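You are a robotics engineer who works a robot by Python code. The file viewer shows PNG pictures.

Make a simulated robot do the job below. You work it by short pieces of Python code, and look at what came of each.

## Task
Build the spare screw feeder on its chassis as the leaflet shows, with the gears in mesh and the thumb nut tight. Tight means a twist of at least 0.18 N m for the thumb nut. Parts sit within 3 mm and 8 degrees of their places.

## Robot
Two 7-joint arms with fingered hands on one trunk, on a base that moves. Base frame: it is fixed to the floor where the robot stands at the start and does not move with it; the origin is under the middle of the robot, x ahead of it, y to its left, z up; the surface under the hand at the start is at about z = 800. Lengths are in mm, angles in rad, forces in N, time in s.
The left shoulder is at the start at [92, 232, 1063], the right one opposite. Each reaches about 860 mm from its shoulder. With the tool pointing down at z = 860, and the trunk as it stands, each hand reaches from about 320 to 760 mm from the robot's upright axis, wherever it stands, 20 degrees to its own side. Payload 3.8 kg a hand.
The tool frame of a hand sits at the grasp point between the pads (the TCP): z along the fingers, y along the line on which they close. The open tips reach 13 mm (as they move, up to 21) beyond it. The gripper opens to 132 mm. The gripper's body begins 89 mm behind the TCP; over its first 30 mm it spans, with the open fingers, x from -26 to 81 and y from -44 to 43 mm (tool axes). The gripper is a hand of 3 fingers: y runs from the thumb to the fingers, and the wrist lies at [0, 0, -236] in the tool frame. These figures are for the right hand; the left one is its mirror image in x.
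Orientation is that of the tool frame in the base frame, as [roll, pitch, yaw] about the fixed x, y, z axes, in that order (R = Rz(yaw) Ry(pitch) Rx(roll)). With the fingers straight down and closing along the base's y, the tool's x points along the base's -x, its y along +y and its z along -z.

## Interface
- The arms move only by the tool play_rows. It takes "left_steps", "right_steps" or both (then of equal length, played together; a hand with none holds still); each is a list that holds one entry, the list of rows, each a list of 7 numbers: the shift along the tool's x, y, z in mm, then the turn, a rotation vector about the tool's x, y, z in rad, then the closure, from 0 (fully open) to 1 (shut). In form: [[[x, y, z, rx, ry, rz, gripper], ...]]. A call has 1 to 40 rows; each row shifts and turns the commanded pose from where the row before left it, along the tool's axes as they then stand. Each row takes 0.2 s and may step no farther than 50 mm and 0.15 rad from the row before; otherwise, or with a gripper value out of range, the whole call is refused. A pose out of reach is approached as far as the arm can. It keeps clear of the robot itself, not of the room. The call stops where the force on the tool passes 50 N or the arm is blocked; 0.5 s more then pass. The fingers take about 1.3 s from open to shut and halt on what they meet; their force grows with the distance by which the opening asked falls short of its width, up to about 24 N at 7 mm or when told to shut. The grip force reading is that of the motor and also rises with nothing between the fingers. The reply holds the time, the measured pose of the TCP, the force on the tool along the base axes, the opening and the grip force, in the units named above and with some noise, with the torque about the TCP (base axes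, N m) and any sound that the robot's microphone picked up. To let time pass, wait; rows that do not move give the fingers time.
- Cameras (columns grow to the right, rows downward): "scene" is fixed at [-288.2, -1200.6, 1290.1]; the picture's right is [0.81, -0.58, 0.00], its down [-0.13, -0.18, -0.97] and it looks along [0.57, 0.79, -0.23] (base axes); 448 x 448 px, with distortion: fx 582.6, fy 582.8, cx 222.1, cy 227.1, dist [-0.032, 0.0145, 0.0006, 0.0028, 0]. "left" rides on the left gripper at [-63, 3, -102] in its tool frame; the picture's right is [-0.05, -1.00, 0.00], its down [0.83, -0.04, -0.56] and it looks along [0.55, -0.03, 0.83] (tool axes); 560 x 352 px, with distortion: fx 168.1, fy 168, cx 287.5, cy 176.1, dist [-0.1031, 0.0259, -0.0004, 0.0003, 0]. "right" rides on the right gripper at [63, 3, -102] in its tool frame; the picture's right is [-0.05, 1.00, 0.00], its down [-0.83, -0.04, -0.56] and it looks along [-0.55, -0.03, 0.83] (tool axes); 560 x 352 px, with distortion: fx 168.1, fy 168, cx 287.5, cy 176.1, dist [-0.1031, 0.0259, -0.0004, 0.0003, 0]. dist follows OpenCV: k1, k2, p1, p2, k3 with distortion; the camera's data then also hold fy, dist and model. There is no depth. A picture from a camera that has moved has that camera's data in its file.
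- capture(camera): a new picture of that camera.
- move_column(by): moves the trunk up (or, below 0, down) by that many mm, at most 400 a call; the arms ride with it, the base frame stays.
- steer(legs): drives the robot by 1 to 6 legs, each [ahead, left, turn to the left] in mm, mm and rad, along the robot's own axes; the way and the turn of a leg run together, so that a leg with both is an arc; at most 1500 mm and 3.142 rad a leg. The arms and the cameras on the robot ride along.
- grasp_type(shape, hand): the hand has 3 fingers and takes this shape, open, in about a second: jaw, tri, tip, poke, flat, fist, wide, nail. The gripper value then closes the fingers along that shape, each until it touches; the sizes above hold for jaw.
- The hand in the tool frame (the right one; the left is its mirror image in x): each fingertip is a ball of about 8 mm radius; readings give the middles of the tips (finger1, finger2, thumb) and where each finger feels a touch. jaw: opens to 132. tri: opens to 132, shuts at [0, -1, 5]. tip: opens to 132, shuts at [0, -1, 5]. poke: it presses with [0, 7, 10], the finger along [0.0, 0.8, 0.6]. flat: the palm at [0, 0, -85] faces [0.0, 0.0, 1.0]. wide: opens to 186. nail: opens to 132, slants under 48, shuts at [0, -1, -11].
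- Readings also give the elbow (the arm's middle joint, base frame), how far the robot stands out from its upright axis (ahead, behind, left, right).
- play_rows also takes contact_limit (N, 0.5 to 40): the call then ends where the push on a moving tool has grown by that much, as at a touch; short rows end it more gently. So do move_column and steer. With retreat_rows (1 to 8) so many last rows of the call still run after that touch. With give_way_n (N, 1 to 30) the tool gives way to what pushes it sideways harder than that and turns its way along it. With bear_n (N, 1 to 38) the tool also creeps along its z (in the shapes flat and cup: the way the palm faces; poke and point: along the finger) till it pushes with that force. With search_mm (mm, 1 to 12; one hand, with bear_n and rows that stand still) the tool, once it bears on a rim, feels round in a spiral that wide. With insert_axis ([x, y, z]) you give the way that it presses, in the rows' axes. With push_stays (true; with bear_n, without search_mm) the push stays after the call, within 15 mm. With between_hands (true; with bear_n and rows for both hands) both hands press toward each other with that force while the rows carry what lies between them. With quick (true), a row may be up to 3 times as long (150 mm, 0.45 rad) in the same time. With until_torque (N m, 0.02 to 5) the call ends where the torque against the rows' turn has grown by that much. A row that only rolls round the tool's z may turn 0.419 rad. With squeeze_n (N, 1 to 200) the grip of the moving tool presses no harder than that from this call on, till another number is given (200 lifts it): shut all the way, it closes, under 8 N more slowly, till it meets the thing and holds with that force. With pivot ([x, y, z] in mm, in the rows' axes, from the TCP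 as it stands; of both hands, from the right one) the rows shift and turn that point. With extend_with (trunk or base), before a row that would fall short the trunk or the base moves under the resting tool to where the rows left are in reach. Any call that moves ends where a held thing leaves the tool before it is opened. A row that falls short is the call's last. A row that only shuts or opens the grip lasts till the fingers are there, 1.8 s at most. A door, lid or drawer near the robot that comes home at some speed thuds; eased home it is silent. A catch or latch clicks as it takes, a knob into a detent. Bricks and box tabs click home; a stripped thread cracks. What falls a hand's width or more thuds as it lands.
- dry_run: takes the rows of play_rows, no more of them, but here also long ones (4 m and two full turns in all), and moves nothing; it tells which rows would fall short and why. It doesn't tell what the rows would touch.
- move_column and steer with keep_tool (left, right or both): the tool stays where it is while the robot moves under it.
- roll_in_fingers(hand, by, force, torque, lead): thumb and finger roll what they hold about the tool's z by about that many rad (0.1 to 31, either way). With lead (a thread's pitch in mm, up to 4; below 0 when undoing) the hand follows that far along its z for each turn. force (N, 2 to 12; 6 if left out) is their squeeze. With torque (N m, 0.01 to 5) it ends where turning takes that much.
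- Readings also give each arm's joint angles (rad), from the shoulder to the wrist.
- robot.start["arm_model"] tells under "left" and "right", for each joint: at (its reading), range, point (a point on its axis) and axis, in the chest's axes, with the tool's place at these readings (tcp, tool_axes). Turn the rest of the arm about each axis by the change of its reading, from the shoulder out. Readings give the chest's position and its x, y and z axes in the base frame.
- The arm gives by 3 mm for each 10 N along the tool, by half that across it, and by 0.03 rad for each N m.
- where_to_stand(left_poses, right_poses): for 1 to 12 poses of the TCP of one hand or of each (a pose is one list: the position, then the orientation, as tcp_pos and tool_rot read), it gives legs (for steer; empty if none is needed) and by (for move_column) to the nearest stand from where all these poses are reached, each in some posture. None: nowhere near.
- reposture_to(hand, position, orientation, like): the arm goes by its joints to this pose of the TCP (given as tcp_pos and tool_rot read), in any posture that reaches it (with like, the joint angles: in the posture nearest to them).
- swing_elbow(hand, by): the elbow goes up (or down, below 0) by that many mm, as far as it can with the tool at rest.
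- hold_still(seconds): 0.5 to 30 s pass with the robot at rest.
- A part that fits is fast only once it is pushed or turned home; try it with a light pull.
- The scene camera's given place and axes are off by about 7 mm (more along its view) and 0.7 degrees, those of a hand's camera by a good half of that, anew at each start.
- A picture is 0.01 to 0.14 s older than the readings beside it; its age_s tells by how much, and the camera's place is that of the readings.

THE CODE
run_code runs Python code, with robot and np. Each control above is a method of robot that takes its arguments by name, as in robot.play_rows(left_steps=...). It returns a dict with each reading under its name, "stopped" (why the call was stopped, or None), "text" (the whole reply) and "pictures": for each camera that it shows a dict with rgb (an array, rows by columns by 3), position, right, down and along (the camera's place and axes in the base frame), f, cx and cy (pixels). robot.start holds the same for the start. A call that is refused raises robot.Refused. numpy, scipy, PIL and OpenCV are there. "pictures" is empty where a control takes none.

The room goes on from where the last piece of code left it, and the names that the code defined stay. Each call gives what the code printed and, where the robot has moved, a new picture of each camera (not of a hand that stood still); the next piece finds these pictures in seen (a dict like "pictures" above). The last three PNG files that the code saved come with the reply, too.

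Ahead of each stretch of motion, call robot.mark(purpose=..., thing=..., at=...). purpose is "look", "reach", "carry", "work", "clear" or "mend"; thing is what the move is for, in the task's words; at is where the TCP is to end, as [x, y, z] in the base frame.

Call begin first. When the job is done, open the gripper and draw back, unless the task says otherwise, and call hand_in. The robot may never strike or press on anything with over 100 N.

Request:
begin()

```text
The code runs in /workdir/runs/start0.
clock: 0.0
left_tcp_pos: [382.4, 215.6, 1104.7]
left_tool_rot: [3.141, 0.001, 3.141]
left_force: [-0.6, 0.0, 0.0]
left_ft_torque: [-0.03, 0.03, -0.01]
left_grip_width: 132.0
left_grasp_force: 0.1
left_shape: jaw
left_fingertips: [[-12.3, 73.4, 4.9], [12.5, 74.1, 4.7], [-0.4, -75.1, 4.4]]
left_joint angles: [2.423, 1.412, -1.058, 1.925, -0.916, 2.011, -0.309]
left_elbow: [279.3, 454.7, 1199.9]
right_tcp_pos: [432.0, -79.5, 1023.6]
right_tool_rot: [3.141, 0.001, 3.141]
right_force: [0.5, 0.3, -0.3]
right_ft_torque: [0.01, 0.01, -0.03]
right_grip_width: 131.6
right_grasp_force: 0.0
right_shape: jaw
right_fingertips: [[12.3, 73.4, 4.9], [-11.7, 74.2, 5.0], [-0.4, -75.4, 5.1]]
right_joint angles: [2.124, 0.902, -0.852, 1.838, 1.894, -2.011, -0.049]
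right_elbow: [391.3, -341.9, 1125.5]
trunk travel left (down, up): [-350.0, 132.0]
robot x, y, heading: [-2.3, 0.7, -0.001]
stands out: [484.0, 280.0, 528.0, 412.0]
chest position: [47.6, -0.9, 1048.6]
chest axes: [[0.874, 0.0, -0.4859], [0.0, 1.0, 0.0], [0.4859, 0.0, 0.874]]
at 0 s; pictures: scene, right, left
```

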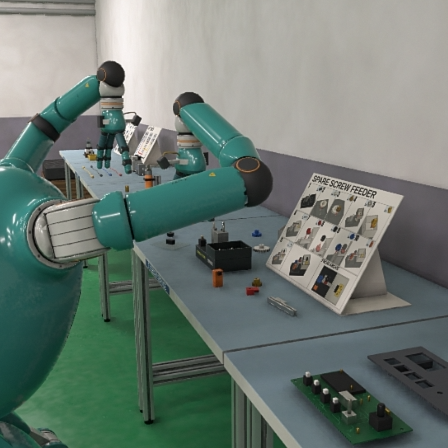

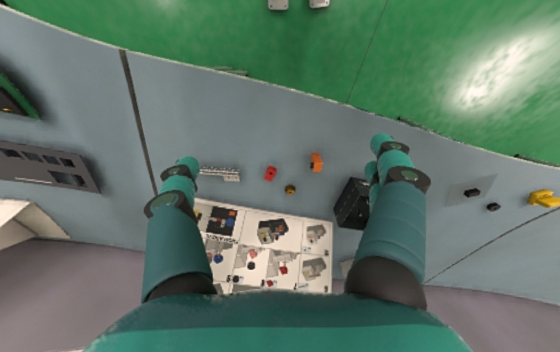

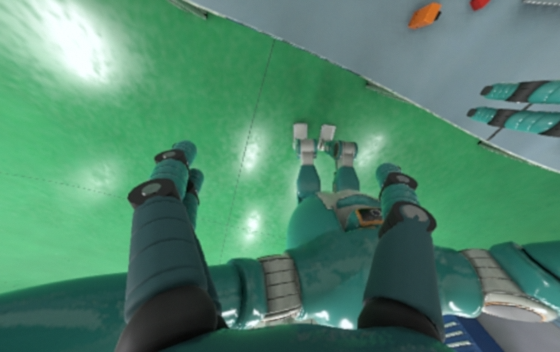

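```python
import cv2, os
from PIL import Image
print(robot.start.keys())
P=robot.start['pictures']
for k,v in P.items():
    print(k,{a:(b if a!='rgb' else b.shape) for a,b in v.items()})
def crop(pic,box,s,name):
    im=Image.fromarray(pic['rgb'] if isinstance(pic,dict) else pic).crop(box)
    im=im.resize((int(im.width*s),int(im.height*s)),Image.LANCZOS); im.save(name)
crop(P['scene'],(250,160,420,325),6,'a.png')
crop(P['scene'],(150,200,310,330),6,'b.png')
crop(P['right'],(180,130,400,310),5,'c.png')
print(robot.start['arm_model'])
print([m for m in dir(robot) if not m.startswith('_')])
```

```text
dict_keys(['stopped', 'text', 'clock', 'left_tcp_pos', 'left_tool_rot', 'left_force', 'left_ft_torque', 'left_grip_width', 'left_grasp_force', 'left_shape', 'left_fingertips', 'left_joint angles', 'left_elbow', 'right_tcp_pos', 'right_tool_rot', 'right_force', 'right_ft_torque', 'right_grip_width', 'right_grasp_force', 'right_shape', 'right_fingertips', 'right_joint angles', 'right_elbow', 'trunk travel left (down, up)', 'robot x, y, heading', 'stands out', 'chest position', 'chest axes', 'pictures', 'arm_model'])
scene {'position': array([ -288.2, -1200.6,  1290.1]), 'right': array([ 0.8122, -0.5834,  0.    ]), 'down': array([-0.1328, -0.1849, -0.9737]), 'along': array([ 0.5681,  0.7908, -0.2277]), 'f': 582.6, 'cx': 222.1, 'cy': 227.1, 'fy': 582.8, 'dist': array([-0.032 ,  0.0145,  0.0006,  0.0028,  0.    ]), 'model': 'radial', 'age_s': 0.051, 'rgb': (448, 448, 3)}
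right {'position': array([ 369.4,  -75.4, 1126.6]), 'right': array([ 0.0514,  0.9987, -0.    ]), 'down': array([ 0.8291, -0.0427,  0.5574]), 'along': array([ 0.5568, -0.0286, -0.8302]), 'f': 168.1, 'cx': 287.5, 'cy': 176.1, 'fy': 168.0, 'dist': array([-0.1031,  0.0259, -0.0004,  0.0003,  0.    ]), 'model': 'radial', 'age_s': 0.025, 'rgb': (352, 560, 3)}
left {'position': array([ 445.5,  220. , 1208.3]), 'right': array([ 0.0527, -0.9986,  0.0011]), 'down': array([-0.831 , -0.0433,  0.5546]), 'along': array([-0.5538, -0.0302, -0.8321]), 'f': 168.1, 'cx': 287.5, 'cy': 176.1, 'fy': 168.0, 'dist': array([-0.1031,  0.0259, -0.0004,  0.0003,  0.    ]), 'model': 'radial', 'age_s': 0.037, 'rgb': (352, 560, 3)}
{'left': {'at': [2.42322, 1.41127, -1.05837, 1.92545, -0.91647, 2.00992, -0.30945], 'range': [[-1.15192, 2.96706], [-0.40143, 2.56563], [-2.56563, 2.56563], [0.03491, 2.51327], [-2.86234, 2.86234], [-2.00713, 2.00713], [-3.00197, 3.00197]], 'point': [[20.0, 173.9, 0.0], [33.4, 232.3, 34.2], [61.7, 305.6, 90.6], [131.8, 457.7, 244.8], [144.7, 390.1, 316.9], [151.7, 215.7, 419.3], [178.4, 215.7, 371.3]], 'axis': [[0.0, -0.9553, -0.2955], [-0.7529, -0.1945, 0.6287], [-0.2919, -0.7576, -0.5839], [0.9454, -0.136, -0.2961], [-0.0345, 0.8618, -0.5061], [0.8325, 0.305, 0.4625], [-0.4858, 0.0005, 0.8741]], 'slides': [False, False, False, False, False, False, False], 'tcp': [266.5, 215.6, 212.8], 'tool_axes': [[-0.8741, -0.0006, -0.4858], [-0.0003, 1.0, -0.0007], [0.4858, -0.0005, -0.8741]]}, 'right': {'at': [2.12424, 0.90286, -0.85242, 1.83783, 1.89421, -2.00992, -0.04939], 'range': [[-1.15192, 2.96706], [-0.40143, 2.56563], [-2.56563, 2.56563], [0.03491, 2.51327], [-2.86234, 2.86234], [-2.00713, 2.00713], [-3.00197, 3.00197]], 'point': [[20.0, -173.9, 0.0], [37.4, -233.7, 29.7], [105.1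, -273.7, 85.9], [263.8, -342.7, 233.8], [267.9, -262.0, 292.2], [233.8, -79.0, 371.7], [260.6, -79.0, 323.7]], 'axis': [[0.0, -0.9553, 0.2955], [0.5256, -0.2514, -0.8127], [0.7007, -0.4138, 0.5812], [-0.7132, -0.3866, 0.5847], [-0.1683, 0.9042, 0.3926], [0.8718, -0.0493, 0.4874], [0.4879, -0.0005, -0.8729]], 'slides': [False, False, False, False, False, False, False], 'tcp': [349.1, -79.1, 165.4], 'tool_axes': [[-0.8729, 0.0, -0.4879], [0.0002, 1.0, -0.0004], [0.4879, -0.0005, -0.8729]]}}
['Refused', 'start']
at 0 s; pictures: a.png, b.png, c.png
```

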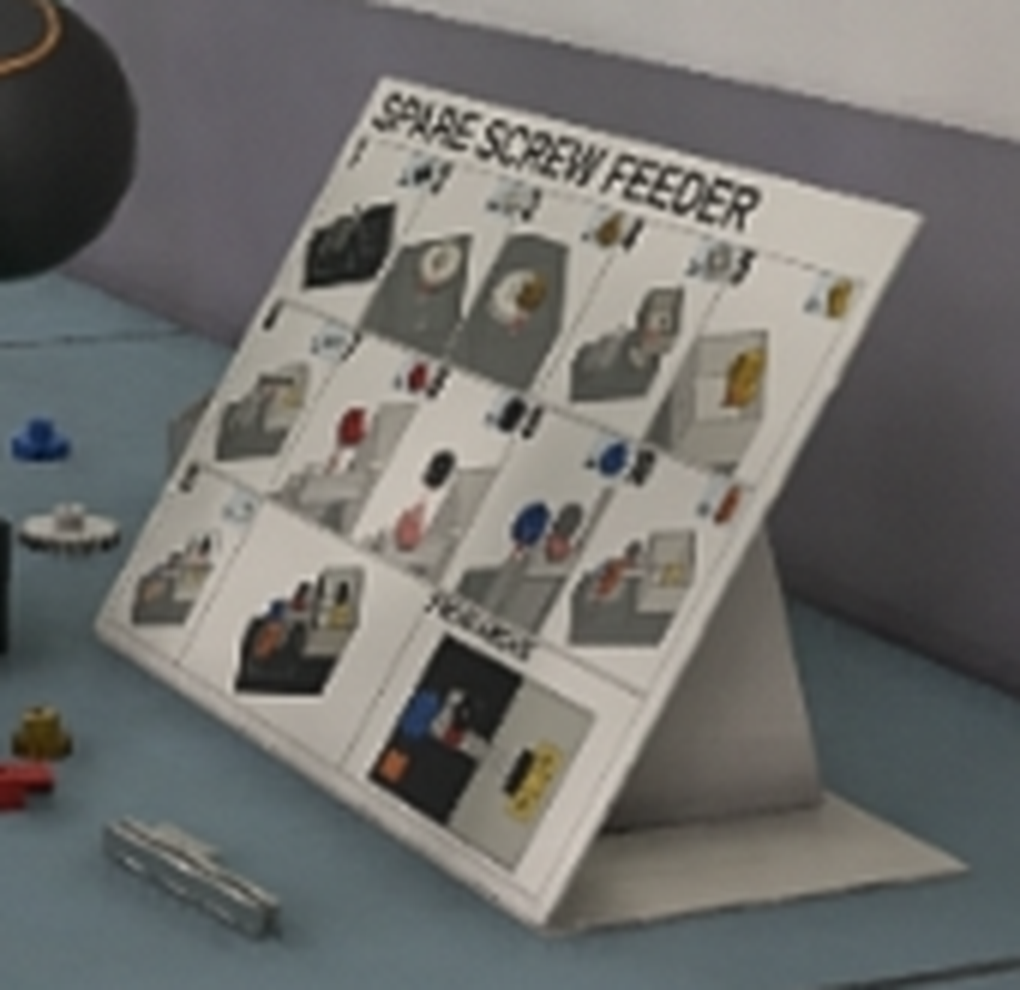

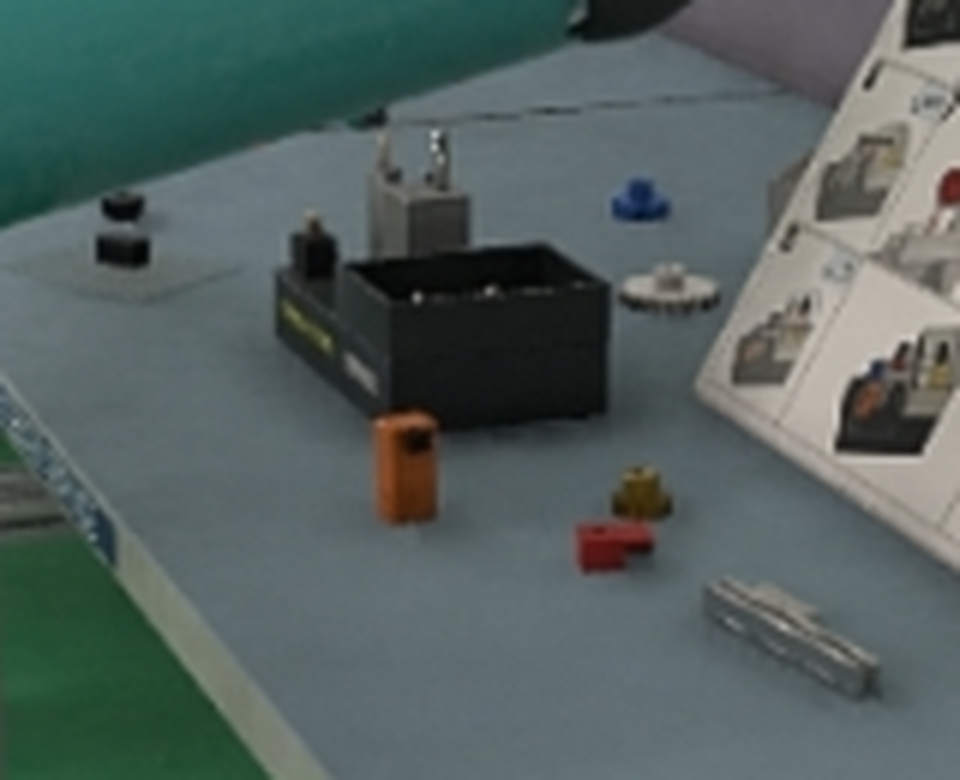

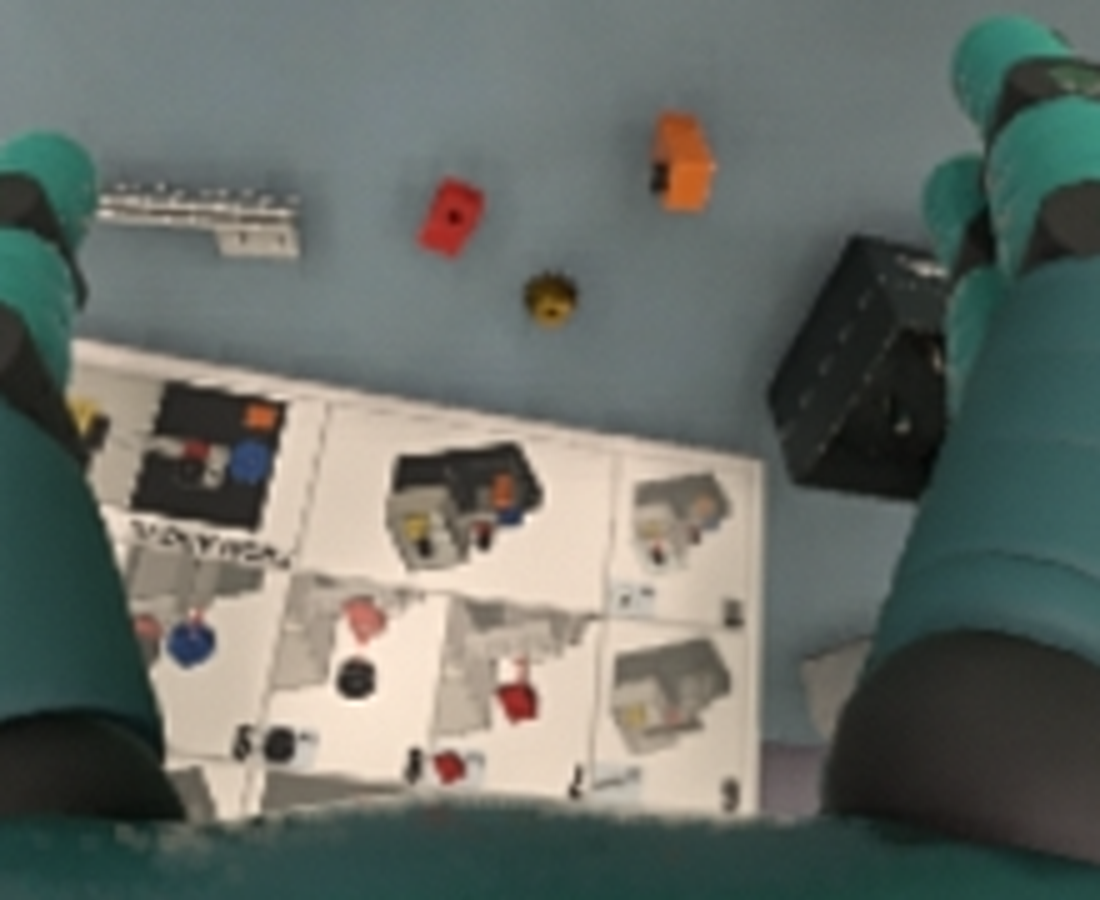

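```python
from scipy.spatial.transform import Rotation as Rot
np.set_printoptions(precision=1,suppress=True,linewidth=160)
def Kof(p): return np.array([[p['f'],0,p['cx']],[0,p['fy'],p['cy']],[0,0,1.]])
def Rc(p): return np.array([p['right'],p['down'],p['along']])
def ray(p,uv):
    uv=np.array(uv,float).reshape(-1,1,2)
    n=cv2.undistortPointsIter(uv,Kof(p),np.array(p['dist']),None,None,(3,100,1e-9)).reshape(-1,2)
    d=np.c_[n,np.ones(len(n))]@Rc(p)
    return d/np.linalg.norm(d,axis=1)[:,None]
def onz(p,uv,z):
    d=ray(p,uv); o=np.array(p['position'])
    r=o+d*((z-o[2])/d[:,2])[:,None]
    return r[0] if len(r)==1 else r
def proj(p,X):
    X=np.array(X,float).reshape(-1,3)
    c=(X-p['position'])@Rc(p).T
    x=c[:,0]/c[:,2]; y=c[:,1]/c[:,2]; k1,k2,p1,p2,k3=p['dist']; r2=x*x+y*y
    g=1+k1*r2+k2*r2*r2+k3*r2**3
    xd=x*g+2*p1*x*y+p2*(r2+2*x*x); yd=y*g+p1*(r2+2*y*y)+2*p2*x*y
    return np.c_[p['f']*xd+p['cx'],p['fy']*yd+p['cy']]
def tri(obs):
    A=np.zeros((3,3));b=np.zeros(3)
    for p,uv in obs:
        d=ray(p,uv)[0]; M=np.eye(3)-np.outer(d,d); A+=M; b+=M@p['position']
    X=np.linalg.solve(A,b)
    return X,[float(np.linalg.norm(proj(p,X)[0]-uv)) for p,uv in obs]
def cap(cam,n=8):
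    ps=[]
    for i in range(n):
        r=robot.capture(camera=cam); ps.append(r['pictures'][cam])
    p=dict(ps[0]); p['rgbf']=np.mean([q['rgb'].astype(float) for q in ps],0); p['rgb']=p['rgbf'].round().astype(np.uint8)
    for k in ['position','right','down','along']: p[k]=np.mean([q[k] for q in ps],0)
    p['all']=[q['rgb'] for q in ps]
    return p
r=robot.capture(camera='scene'); print({k:v for k,v in r.items() if k!='pictures'})
S0=cap('scene',10); R0=cap('right',10); L0=cap('left',4)
print(np.std(np.array(S0['all'],float),0).mean(),np.std(np.array(R0['all'],float),0).mean())
for n,s,rr in [('gear brass',(150+643/6,200+500/6),(180+551/5,130+298/5)),('red',(150+612/6,200+540/6),(180+452/5,130+215/5)),('orange top',(150+406/6,200+420/6),(180+690/5,130+187/5)),('leaf corner',(150+697/6,200+390/6),(180+763/5,130+462/5))]:
    print(n,tri([(S0,np.array(s)-.5),(R0,np.array(rr)-.5)]))
print(onz(R0,[(127,52),(230,72),(350,105),(450,140),(540,160)],800))
print(onz(S0,[(224,352),(150,268),(135,245)],800))
crop(S0,(250,160,420,325),6,'a.png')
crop(R0,(380,130,560,260),6,'b.png')
crop(S0,(40,120,240,270),5,'c.png')
```

```text
{'stopped': None, 'text': 'taken', 'taken': ''}
0.7067613722722709 5.8684481665819455
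gear brass (array([624.4, -83.3, 804.5]), [0.18787637379655303, 0.2220630846252801])
red (array([ 572.4, -126. ,  808.6]), [0.5197405821293006, 0.6035967477386007])
orange top (array([541.3, -24.7, 841.5]), [0.19299990293893707, 0.20949369505934234])
leaf corner (array([753.1,  34.1, 802.8]), [0.0847296593328125, 0.08578796907048525])
[[ 324.  -343.1  800. ]
 [ 369.  -174.   800. ]
 [ 434.6   38.1  800. ]
 [ 511.1  276.6  800. ]
 [ 573.6  520.1  800. ]]
[[ 320.4 -359.5  800. ]
 [ 470.   206.5  800. ]
 [ 553.3  459.2  800. ]]
at 0 s; pictures: a.png, b.png, c.png
```

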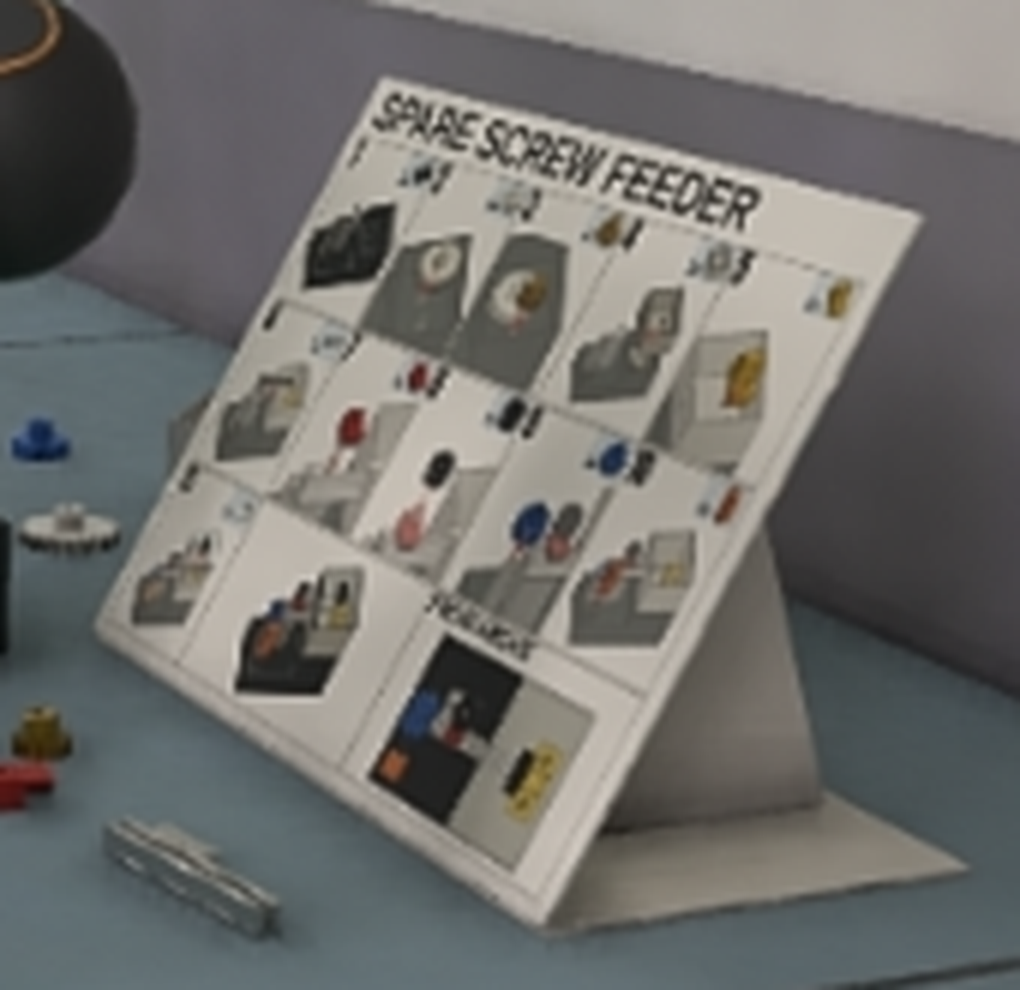

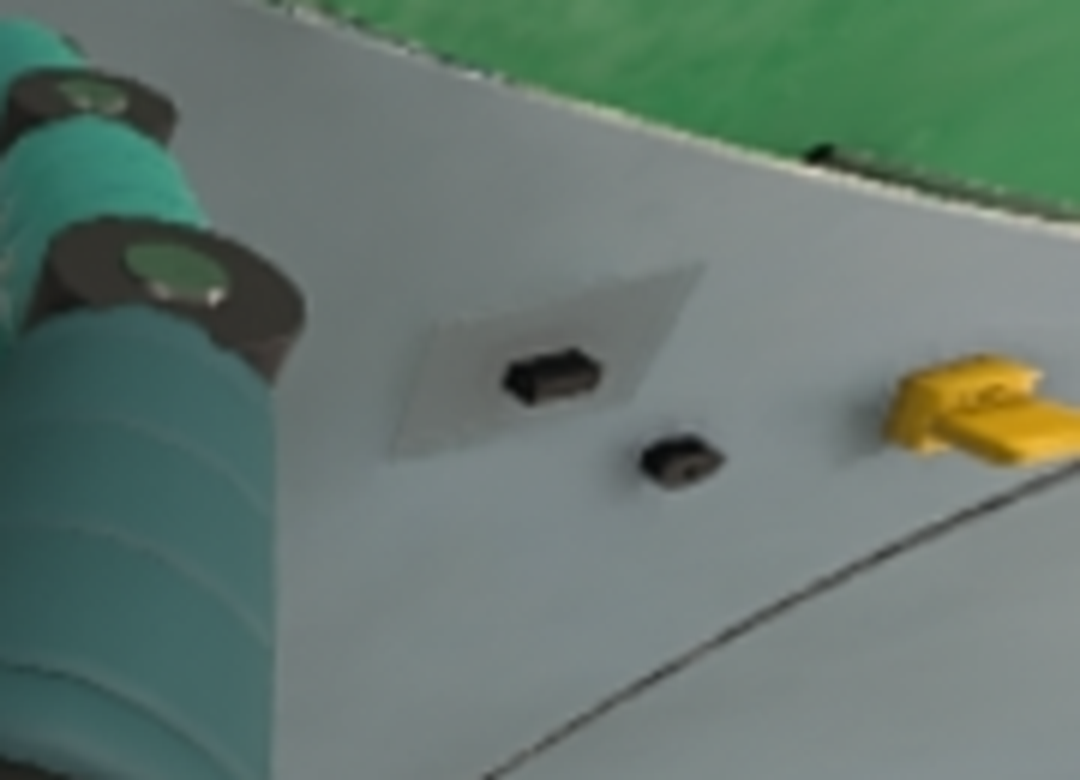

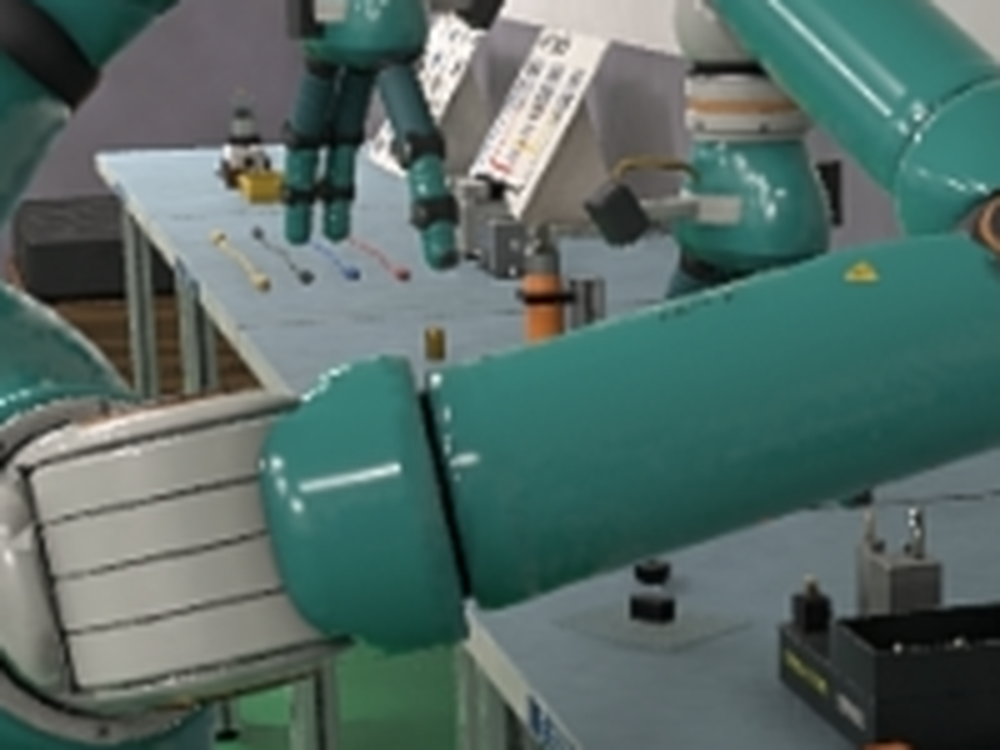

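```python
def warp(p,O,U,V,w,h,s):
    # picture of plane O+u*U+v*V, s px per mm
    u,v=np.meshgrid(np.arange(int(w*s))/s,np.arange(int(h*s))/s)
    X=np.array(O)[None,None]+u[...,None]*np.array(U)+v[...,None]*np.array(V)
    m=proj(p,X.reshape(-1,3)).reshape(u.shape+(2,)).astype(np.float32)
    c=((X-p['position'])@Rc(p).T); bad=(c[...,2]<=0)|((c[...,0]**2+c[...,1]**2)>9*c[...,2]**2)
    m[bad]=-10
    return cv2.remap(p['rgb'],m[...,0],m[...,1],cv2.INTER_CUBIC)
def topview(p,x0,x1,y0,y1,z,s,grid=50):
    im=warp(p,[x1,y1,z],[0,-1,0],[-1,0,0],y1-y0,x1-x0,s).copy()
    if grid:
        for x in np.arange(np.ceil(x0/grid)*grid,x1,grid):
            r=int((x1-x)*s); cv2.line(im,(0,r),(8,r),(255,255,0),1); cv2.putText(im,str(int(x)),(10,r+4),0,0.4,(255,255,0),1)
        for y in np.arange(np.ceil(y0/grid)*grid,y1,grid):
            c=int((y1-y)*s); cv2.line(im,(c,0),(c,8),(255,255,0),1); cv2.putText(im,str(int(y)),(c-12,20),0,0.4,(255,255,0),1)
    return im
def save(im,n): Image.fromarray(im).save(n)
save(topview(R0,300,1100,-500,900,800,0.9,100),'a.png')
c=lambda u,v:(250+u/6-.5,160+v/6-.5)
BL=onz(S0,c(97,632),803); BR=onz(S0,c(545,930),803); print(BL,BR,np.linalg.norm(BL-BR))
u=(BR-BL)/np.linalg.norm(BR-BL)
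def onplane(p,uv,O,n):
    d=ray(p,uv)[0]; o=np.array(p['position']); return o+d*np.dot(O-o,n)/np.dot(d,n)
TL=onplane(S0,c(383,77),BL,u); TR=onplane(S0,c(922,213),BR,u); print(TL,TR,np.linalg.norm(TR-BR))
v=(BR-TR)/np.linalg.norm(TR-BR)
save(warp(S0,BL-v*np.linalg.norm(TR-BR),u,v,np.linalg.norm(BL-BR),np.linalg.norm(TR-BR),3),'b.png')
crop(R0,(0,0,560,352),2.2,'c.png')
```

```text
[750.9  31.3 803. ] [ 640.9 -360.5  803. ] 406.8701075819531
[ 889.5   -7.7 1063.5] [ 781.7 -400.  1065.4] 300.32601880400654
at 0 s; pictures: a.png, b.png, c.png
```

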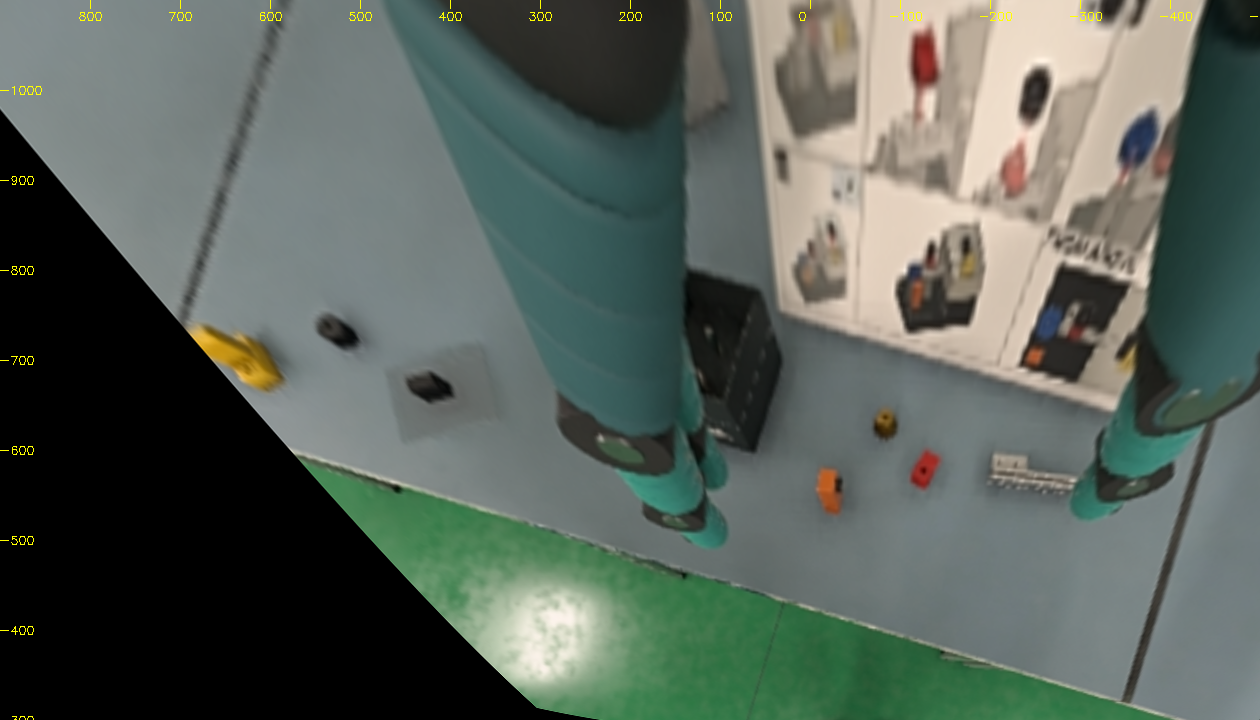

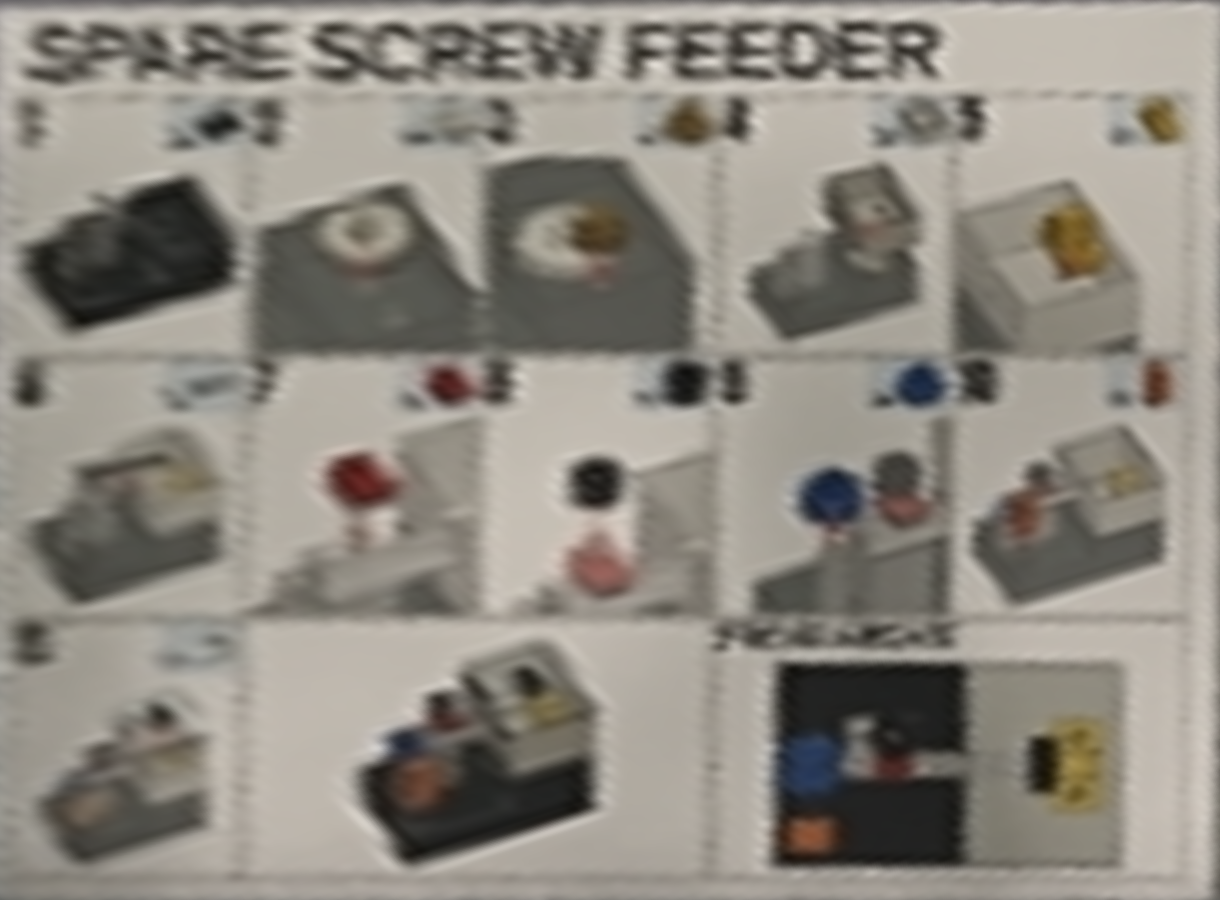

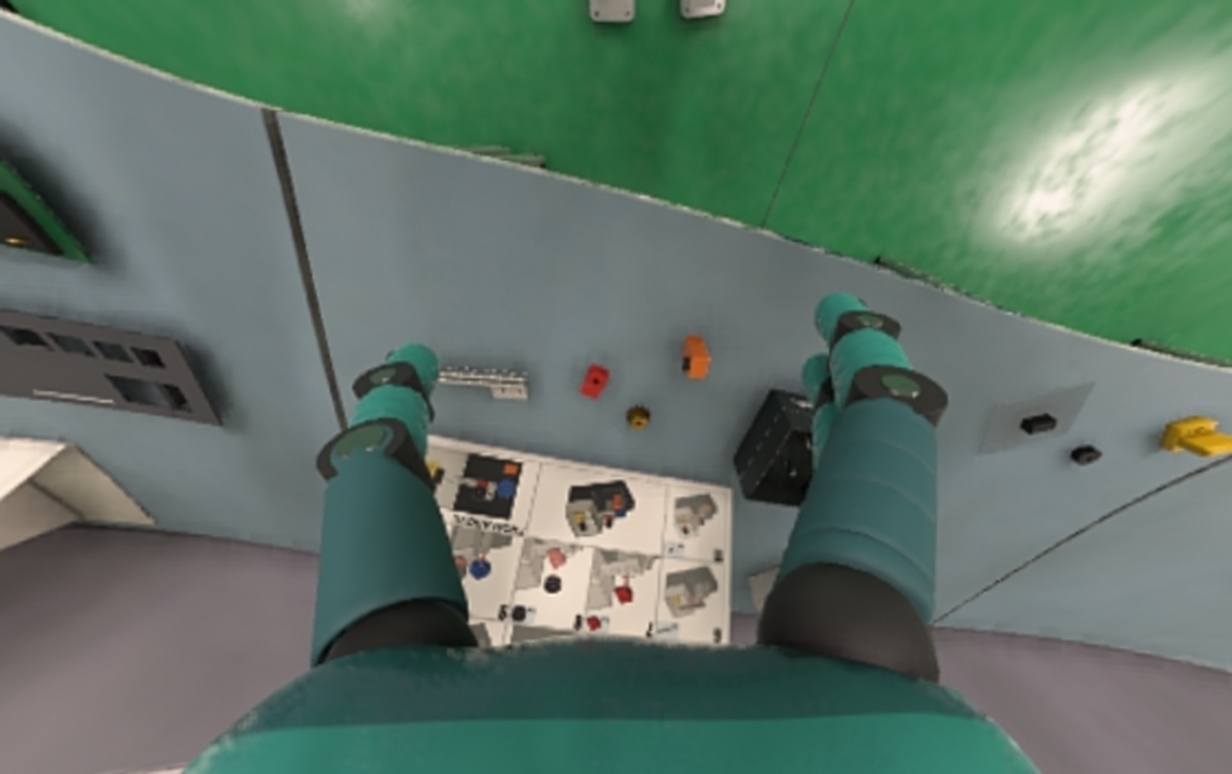

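```python
th=np.radians(-15.7); e1=np.array([np.cos(th),np.sin(th),0]); e2=np.array([-np.sin(th),np.cos(th),0]); ez=np.array([0,0,1.])
Rb=np.c_[e1,e2,ez]
ab=lambda X:np.array(X)@Rb
W=lambda a,b,z:Rb@np.array([a,b,z],float)
c=lambda u,v:(150+u/6-.5,200+v/6-.5)
for n,uv,z in [('white',c(670,292),808),('blue',c(640,208),805),('nut',c(123,210),808),('lid',c(123,262),803),('ch front right',c(390,432),800),('ch back right',c(607,412),800),('ch front left',c(277,333),800),('orange',c(407,518),800),('red',c(605,568),800),('rail1',c(712,612),800),('rail2',c(868,695),800),('hopper?',c(770,232),800)]:
    X=onz(S0,uv,z); print(n,X,ab(X))
for n,uv,z in [('hop',(180+805/5,130+660/5),860),('hop',(180+825/5,130+735/5),800),('scoop',(380+950/6,130+410/6),810),('feet',(280,10),20)]:
    X=onz(R0,uv,z); print(n,X,ab(X))
print(tri([(S0,c(770,180)),(R0,(180+803/5-.5,130+660/5-.5))]))
print(ab(BL),ab(BR),ab(TL),ab(TR))
crop(L0,(140,60,460,330),3.5,'a.png'); crop(S0,(0,150,260,448),3.5,'b.png')
```

```text
white [844.7 165.7 808. ] [768.3 388.1 808. ]
blue [955.4 327.5 805. ] [831.1 573.8 805. ]
nut [703.3 487.6 808. ] [545.1 659.7 808. ]
lid [652.7 402.8 803. ] [519.4 564.4 803. ]
ch front right [600.4  72.7 800. ] [558.3 232.5 800. ]
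ch back right [701.8  38.6 800. ] [665.2 227.1 800. ]
ch front left [649.5 243.7 800. ] [559.3 410.4 800. ]
orange [536.1 -32.  800. ] [524.8 114.3 800. ]
red [ 566.  -131.3  800. ] [580.4  26.8 800. ]
rail1 [ 568.5 -196.6  800. ] [600.5 -35.4 800. ]
rail2 [ 558.9 -298.3  800. ] [ 618.8 -135.9  800. ]
hopper? [992.4 255.7 800. ] [886.2 514.7 800. ]
hop [875.3  63.6 860. ] [825.5 298.1 860. ]
hop [1118.7  131.3  800. ] [1041.5  429.1  800. ]
scoop [691.8 601.1 810. ] [503.3 765.9 810. ]
feet [106.3 -99.8  20. ] [129.3 -67.3  20. ]
(array([802.7,  41.4, 897.6]), [0.26637474585212845, 0.2959747065962754])
[714.5 233.3 803. ] [ 714.5 -173.6  803. ] [ 858.4  233.3 1063.5] [ 860.7 -173.5 1065.4]
at 0 s; pictures: a.png, b.png
```

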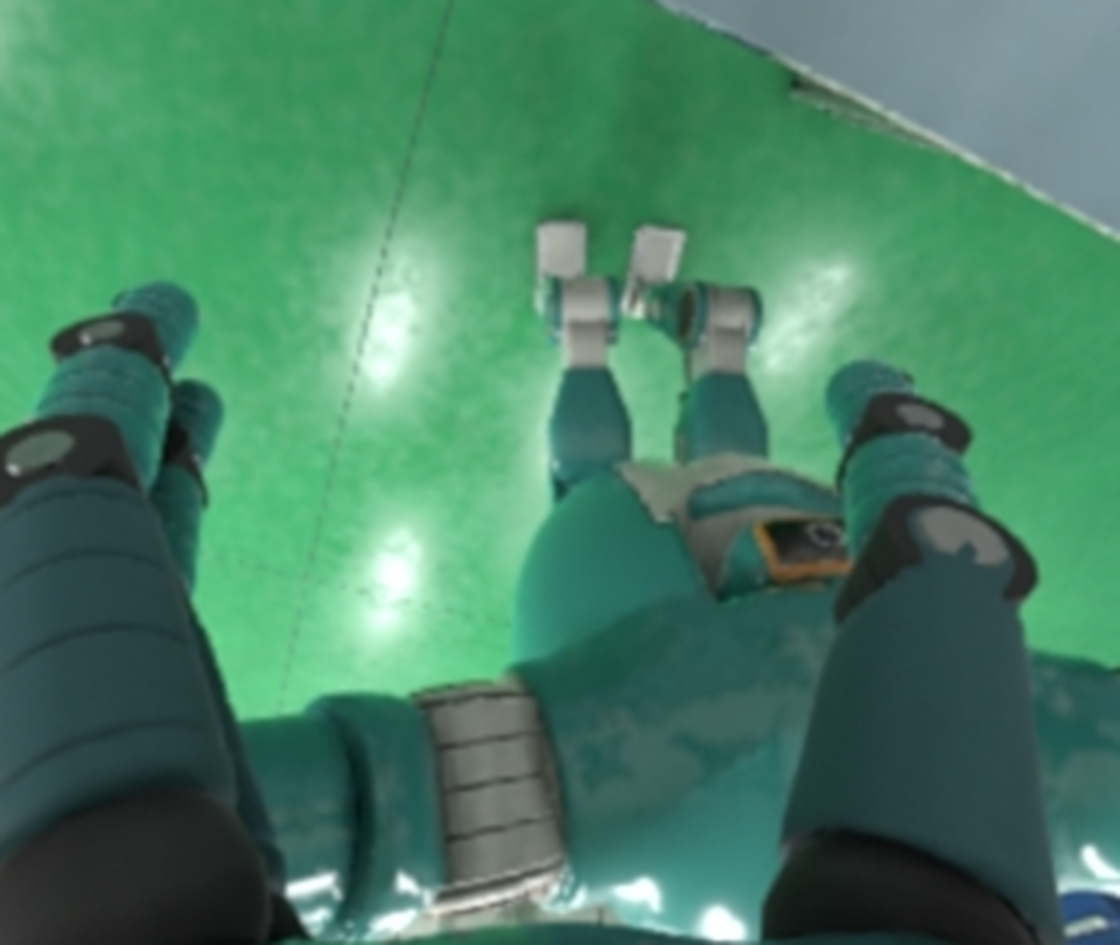

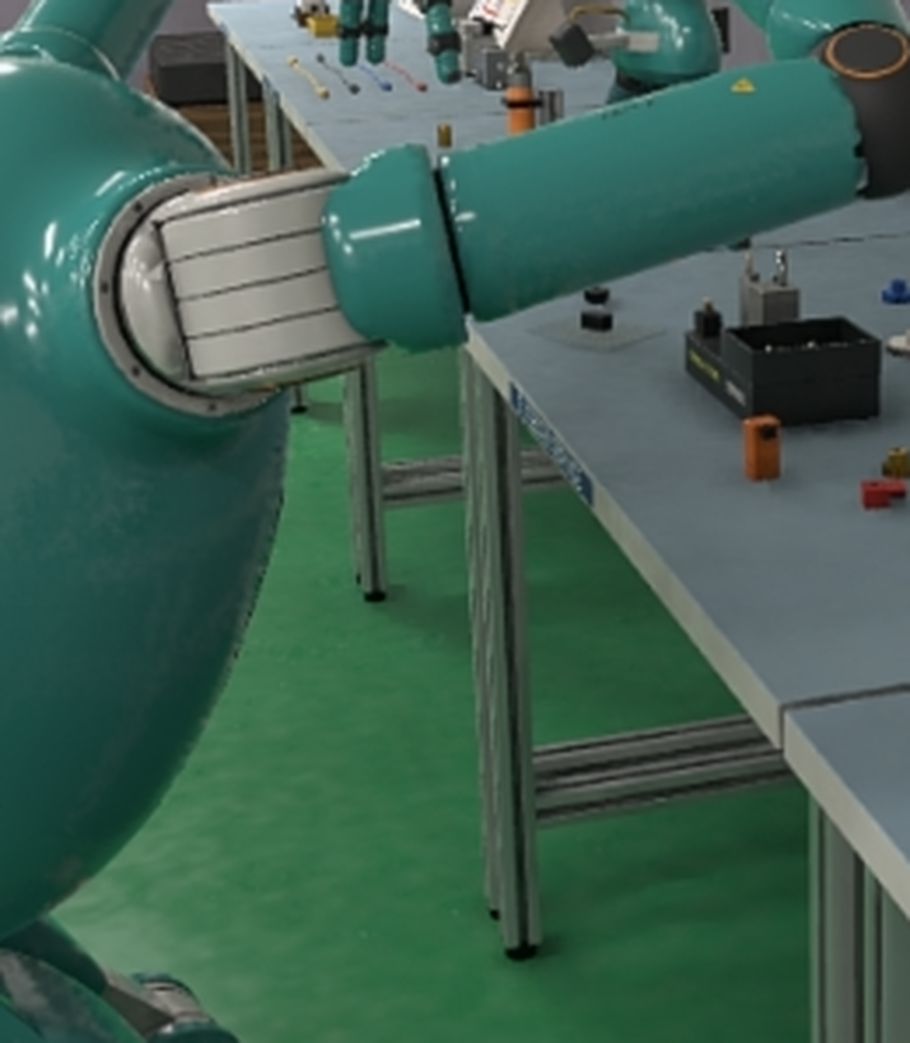

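```python
for uv in [(520/3.5,150+950/3.5),(375/3.5,150+595/3.5),(298/3.5,150+408/3.5),(494/3.5,150+912/3.5)]:
    X=onz(S0,uv,0); print(X,ab(X))
for uv in [(140+560/3.5,60+222/3.5),(140+660/3.5,60+228/3.5)]: print('toe',onz(L0,uv,20))
for uv in [(140+590/3.5,60+280/3.5),(140+725/3.5,60+288/3.5)]: print('knee',onz(L0,uv,400),onz(L0,uv,500))
print('belly',[onplane(S0,uv,np.array([0,0,0.]),np.array([0,1.,0])) for uv in [(288/3.5,150+420/3.5),(262/3.5,150+580/3.5),(200/3.5,150+750/3.5),(120/3.5,150+850/3.5)]])
def Rdown(yaw):
    # fingers down; yaw 0: tool x to -e1, tool y to +e2
    return Rb@Rot.from_euler('z',yaw).as_matrix()@np.diag([-1.,1,-1])
eul=lambda R:Rot.from_matrix(R).as_euler('xyz')
pose=lambda a,b,z,yaw:[float(v) for v in list(W(a,b,z))+list(eul(Rdown(yaw)))]
Lp=[pose(831,574,810,0),pose(503,766,830,0),pose(545,660,810,0),pose(519,564,810,0),pose(610,300,950,0),pose(610,380,880,0)]
Rp=[pose(768,388,810,0),pose(860,370,850,0),pose(610,-85,810,1.57),pose(525,114,830,0),pose(610,300,950,0),pose(580,390,880,0)]
print(robot.where_to_stand(left_poses=Lp,right_poses=Rp))
```

```text
[691.4 670.6   0. ] [484.2 832.7   0. ]
[1010.9 1750.3    0. ] [ 499.5 1958.6    0. ]
[1325.1 2821.     0. ] [ 512.3 3074.4    0. ]
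[705.9 760.7   0. ] [473.7 923.4   0. ]
toe [107.5 112.1  20. ]
toe [107.9 -93.5  20. ]
knee [133.4  95.4 400. ] [172.  110.8 500. ]
knee [ 133.6 -106.3  400. ] [172.1 -65.9 500. ]
belly [array([186.2,   0. , 898.2]), array([162.1,   0. , 794.1]), array([112.9,   0. , 688. ]), array([ 56.1,   0. , 634.5])]
{'stopped': None, 'text': 'legs: [[375.0, 375.0, 0.0], [0.0, 0.0, -0.262]]\nby: 100.0', 'legs': [[375.0, 375.0, 0.0], [0.0, 0.0, -0.262]], 'by': 100.0, 'pictures': {}}
at 0 s; pictures: scene
```

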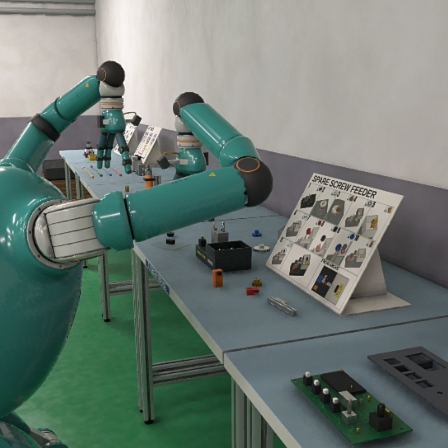

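```python
def show(r,h=None):
    print('stopped:',r['stopped'])
    for s in ([h] if h else ['left','right']):
        print(s,'ab',ab(r[s+'_tcp_pos']),'F',ab(r[s+'_force']),'T',np.round(np.array(r[s+'_ft_torque'])@Rb,3).tolist(),'w',r[s+'_grip_width'],'gf',r[s+'_grasp_force'],'q',np.round(r[s+'_joint angles'],2).tolist())
d=W(190,330,0)[:2]-np.array([-2.3,0.7]); ph=th
uv=Rot.from_euler('z',-ph/2).as_matrix()[:2,:2]@d/np.sinc(ph/2/np.pi)
print(uv)
robot.mark(purpose='reach',thing='chassis of the screw feeder',at=[float(x) for x in W(622,250,1023)])
r=robot.steer(legs=[[float(uv[0]),float(uv[1]),float(ph)]]); last=r
print(r['text']); show(r)
```

```text
[236.4 301.5]
clock: 3.3
left_tcp_pos: [700.7, 372.0, 1105.7]
left_tool_rot: [3.141, 0.0, 2.872]
left_force: [-0.1, 0.2, 0.6]
left_ft_torque: [-0.02, -0.01, 0.0]
left_grip_width: 132.0
left_grasp_force: 0.1
left_shape: jaw
left_fingertips: [[-12.3, 73.4, 4.9], [12.5, 74.1, 4.7], [-0.4, -75.1, 4.4]]
left_joint angles: [2.423, 1.412, -1.058, 1.925, -0.916, 2.011, -0.309]
left_elbow: [667.6, 632.8, 1200.8]
right_tcp_pos: [669.4, 75.3, 1023.3]
right_tool_rot: [3.141, 0.001, 2.873]
right_force: [0.5, -0.3, -0.1]
right_ft_torque: [0.05, -0.03, 0.0]
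right_grip_width: 131.6
right_grasp_force: 0.1
right_shape: jaw
right_fingertips: [[12.3, 73.4, 4.9], [-11.7, 74.2, 5.0], [-0.4, -75.4, 5.1]]
right_joint angles: [2.124, 0.902, -0.852, 1.838, 1.894, -2.011, -0.049]
right_elbow: [559.7, -168.0, 1125.4]
trunk travel left (down, up): [-350.0, 132.0]
robot x, y, heading: [275.9, 264.7, -0.269]
stands out: [483.0, 280.0, 527.0, 412.0]
chest position: [318.5, 253.4, 1048.7]
chest axes: [[0.8427, -0.2325, -0.4856], [0.2663, 0.9639, 0.0005], [0.468, -0.1297, 0.8742]]
stopped: None
left ab [ 573.9  547.7 1105.7] F [-0.2  0.2  0.6] T [-0.017, -0.015, 0.0] w 132.0 gf 0.1 q [2.42, 1.41, -1.06, 1.92, -0.92, 2.01, -0.31]
right ab [ 624.   253.6 1023.3] F [ 0.6 -0.2 -0.1] T [0.056, -0.015, 0.0] w 131.6 gf 0.1 q [2.12, 0.9, -0.85, 1.84, 1.89, -2.01, -0.05]
at 3 s; pictures: scene, right, left
```

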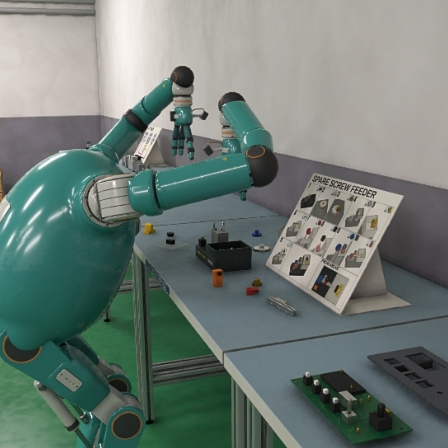

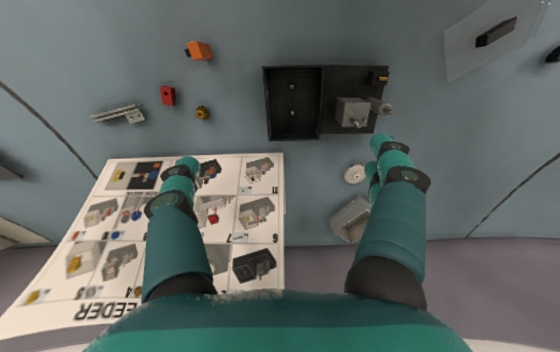

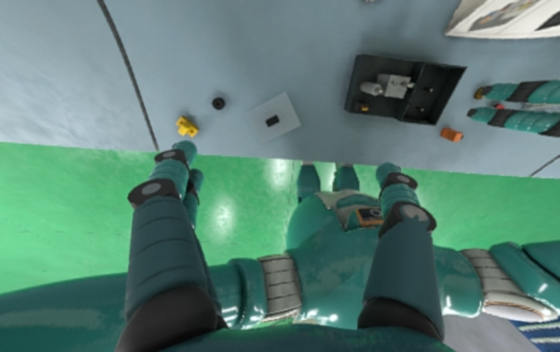

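```python
def toB(p):
    q=dict(p)
    for k in ['position','right','down','along']: q[k]=np.array(p[k])@Rb
    return q
PICS={}
def grab(name,cam,n=12):
    p=toB(cap(cam,n)); p['cam']=cam; p.pop('all')
    if cam!='scene':
        p['tcp']=ab(last[cam+'_tcp_pos']); p['Rt']=Rb.T@Rot.from_euler('xyz',last[cam+'_tool_rot']).as_matrix()
    PICS[name]=p; return p
S1=grab('S1','scene',6); R1=grab('R1','right',20); L1=grab('L1','left',20)
def enh(im,g=0.6): return (255*(np.clip(im,0,255)/255.)**g).astype(np.uint8)
save(enh(topview(R1,450,1000,-200,700,800,1.5)),'a.png')
save(enh(topview(L1,420,800,150,850,800,1.9)),'b.png')
crop(enh(R1['rgbf']),(250,50,410,250),6,'c.png')
```

```text
at 3 s; pictures: a.png, b.png, c.png
```

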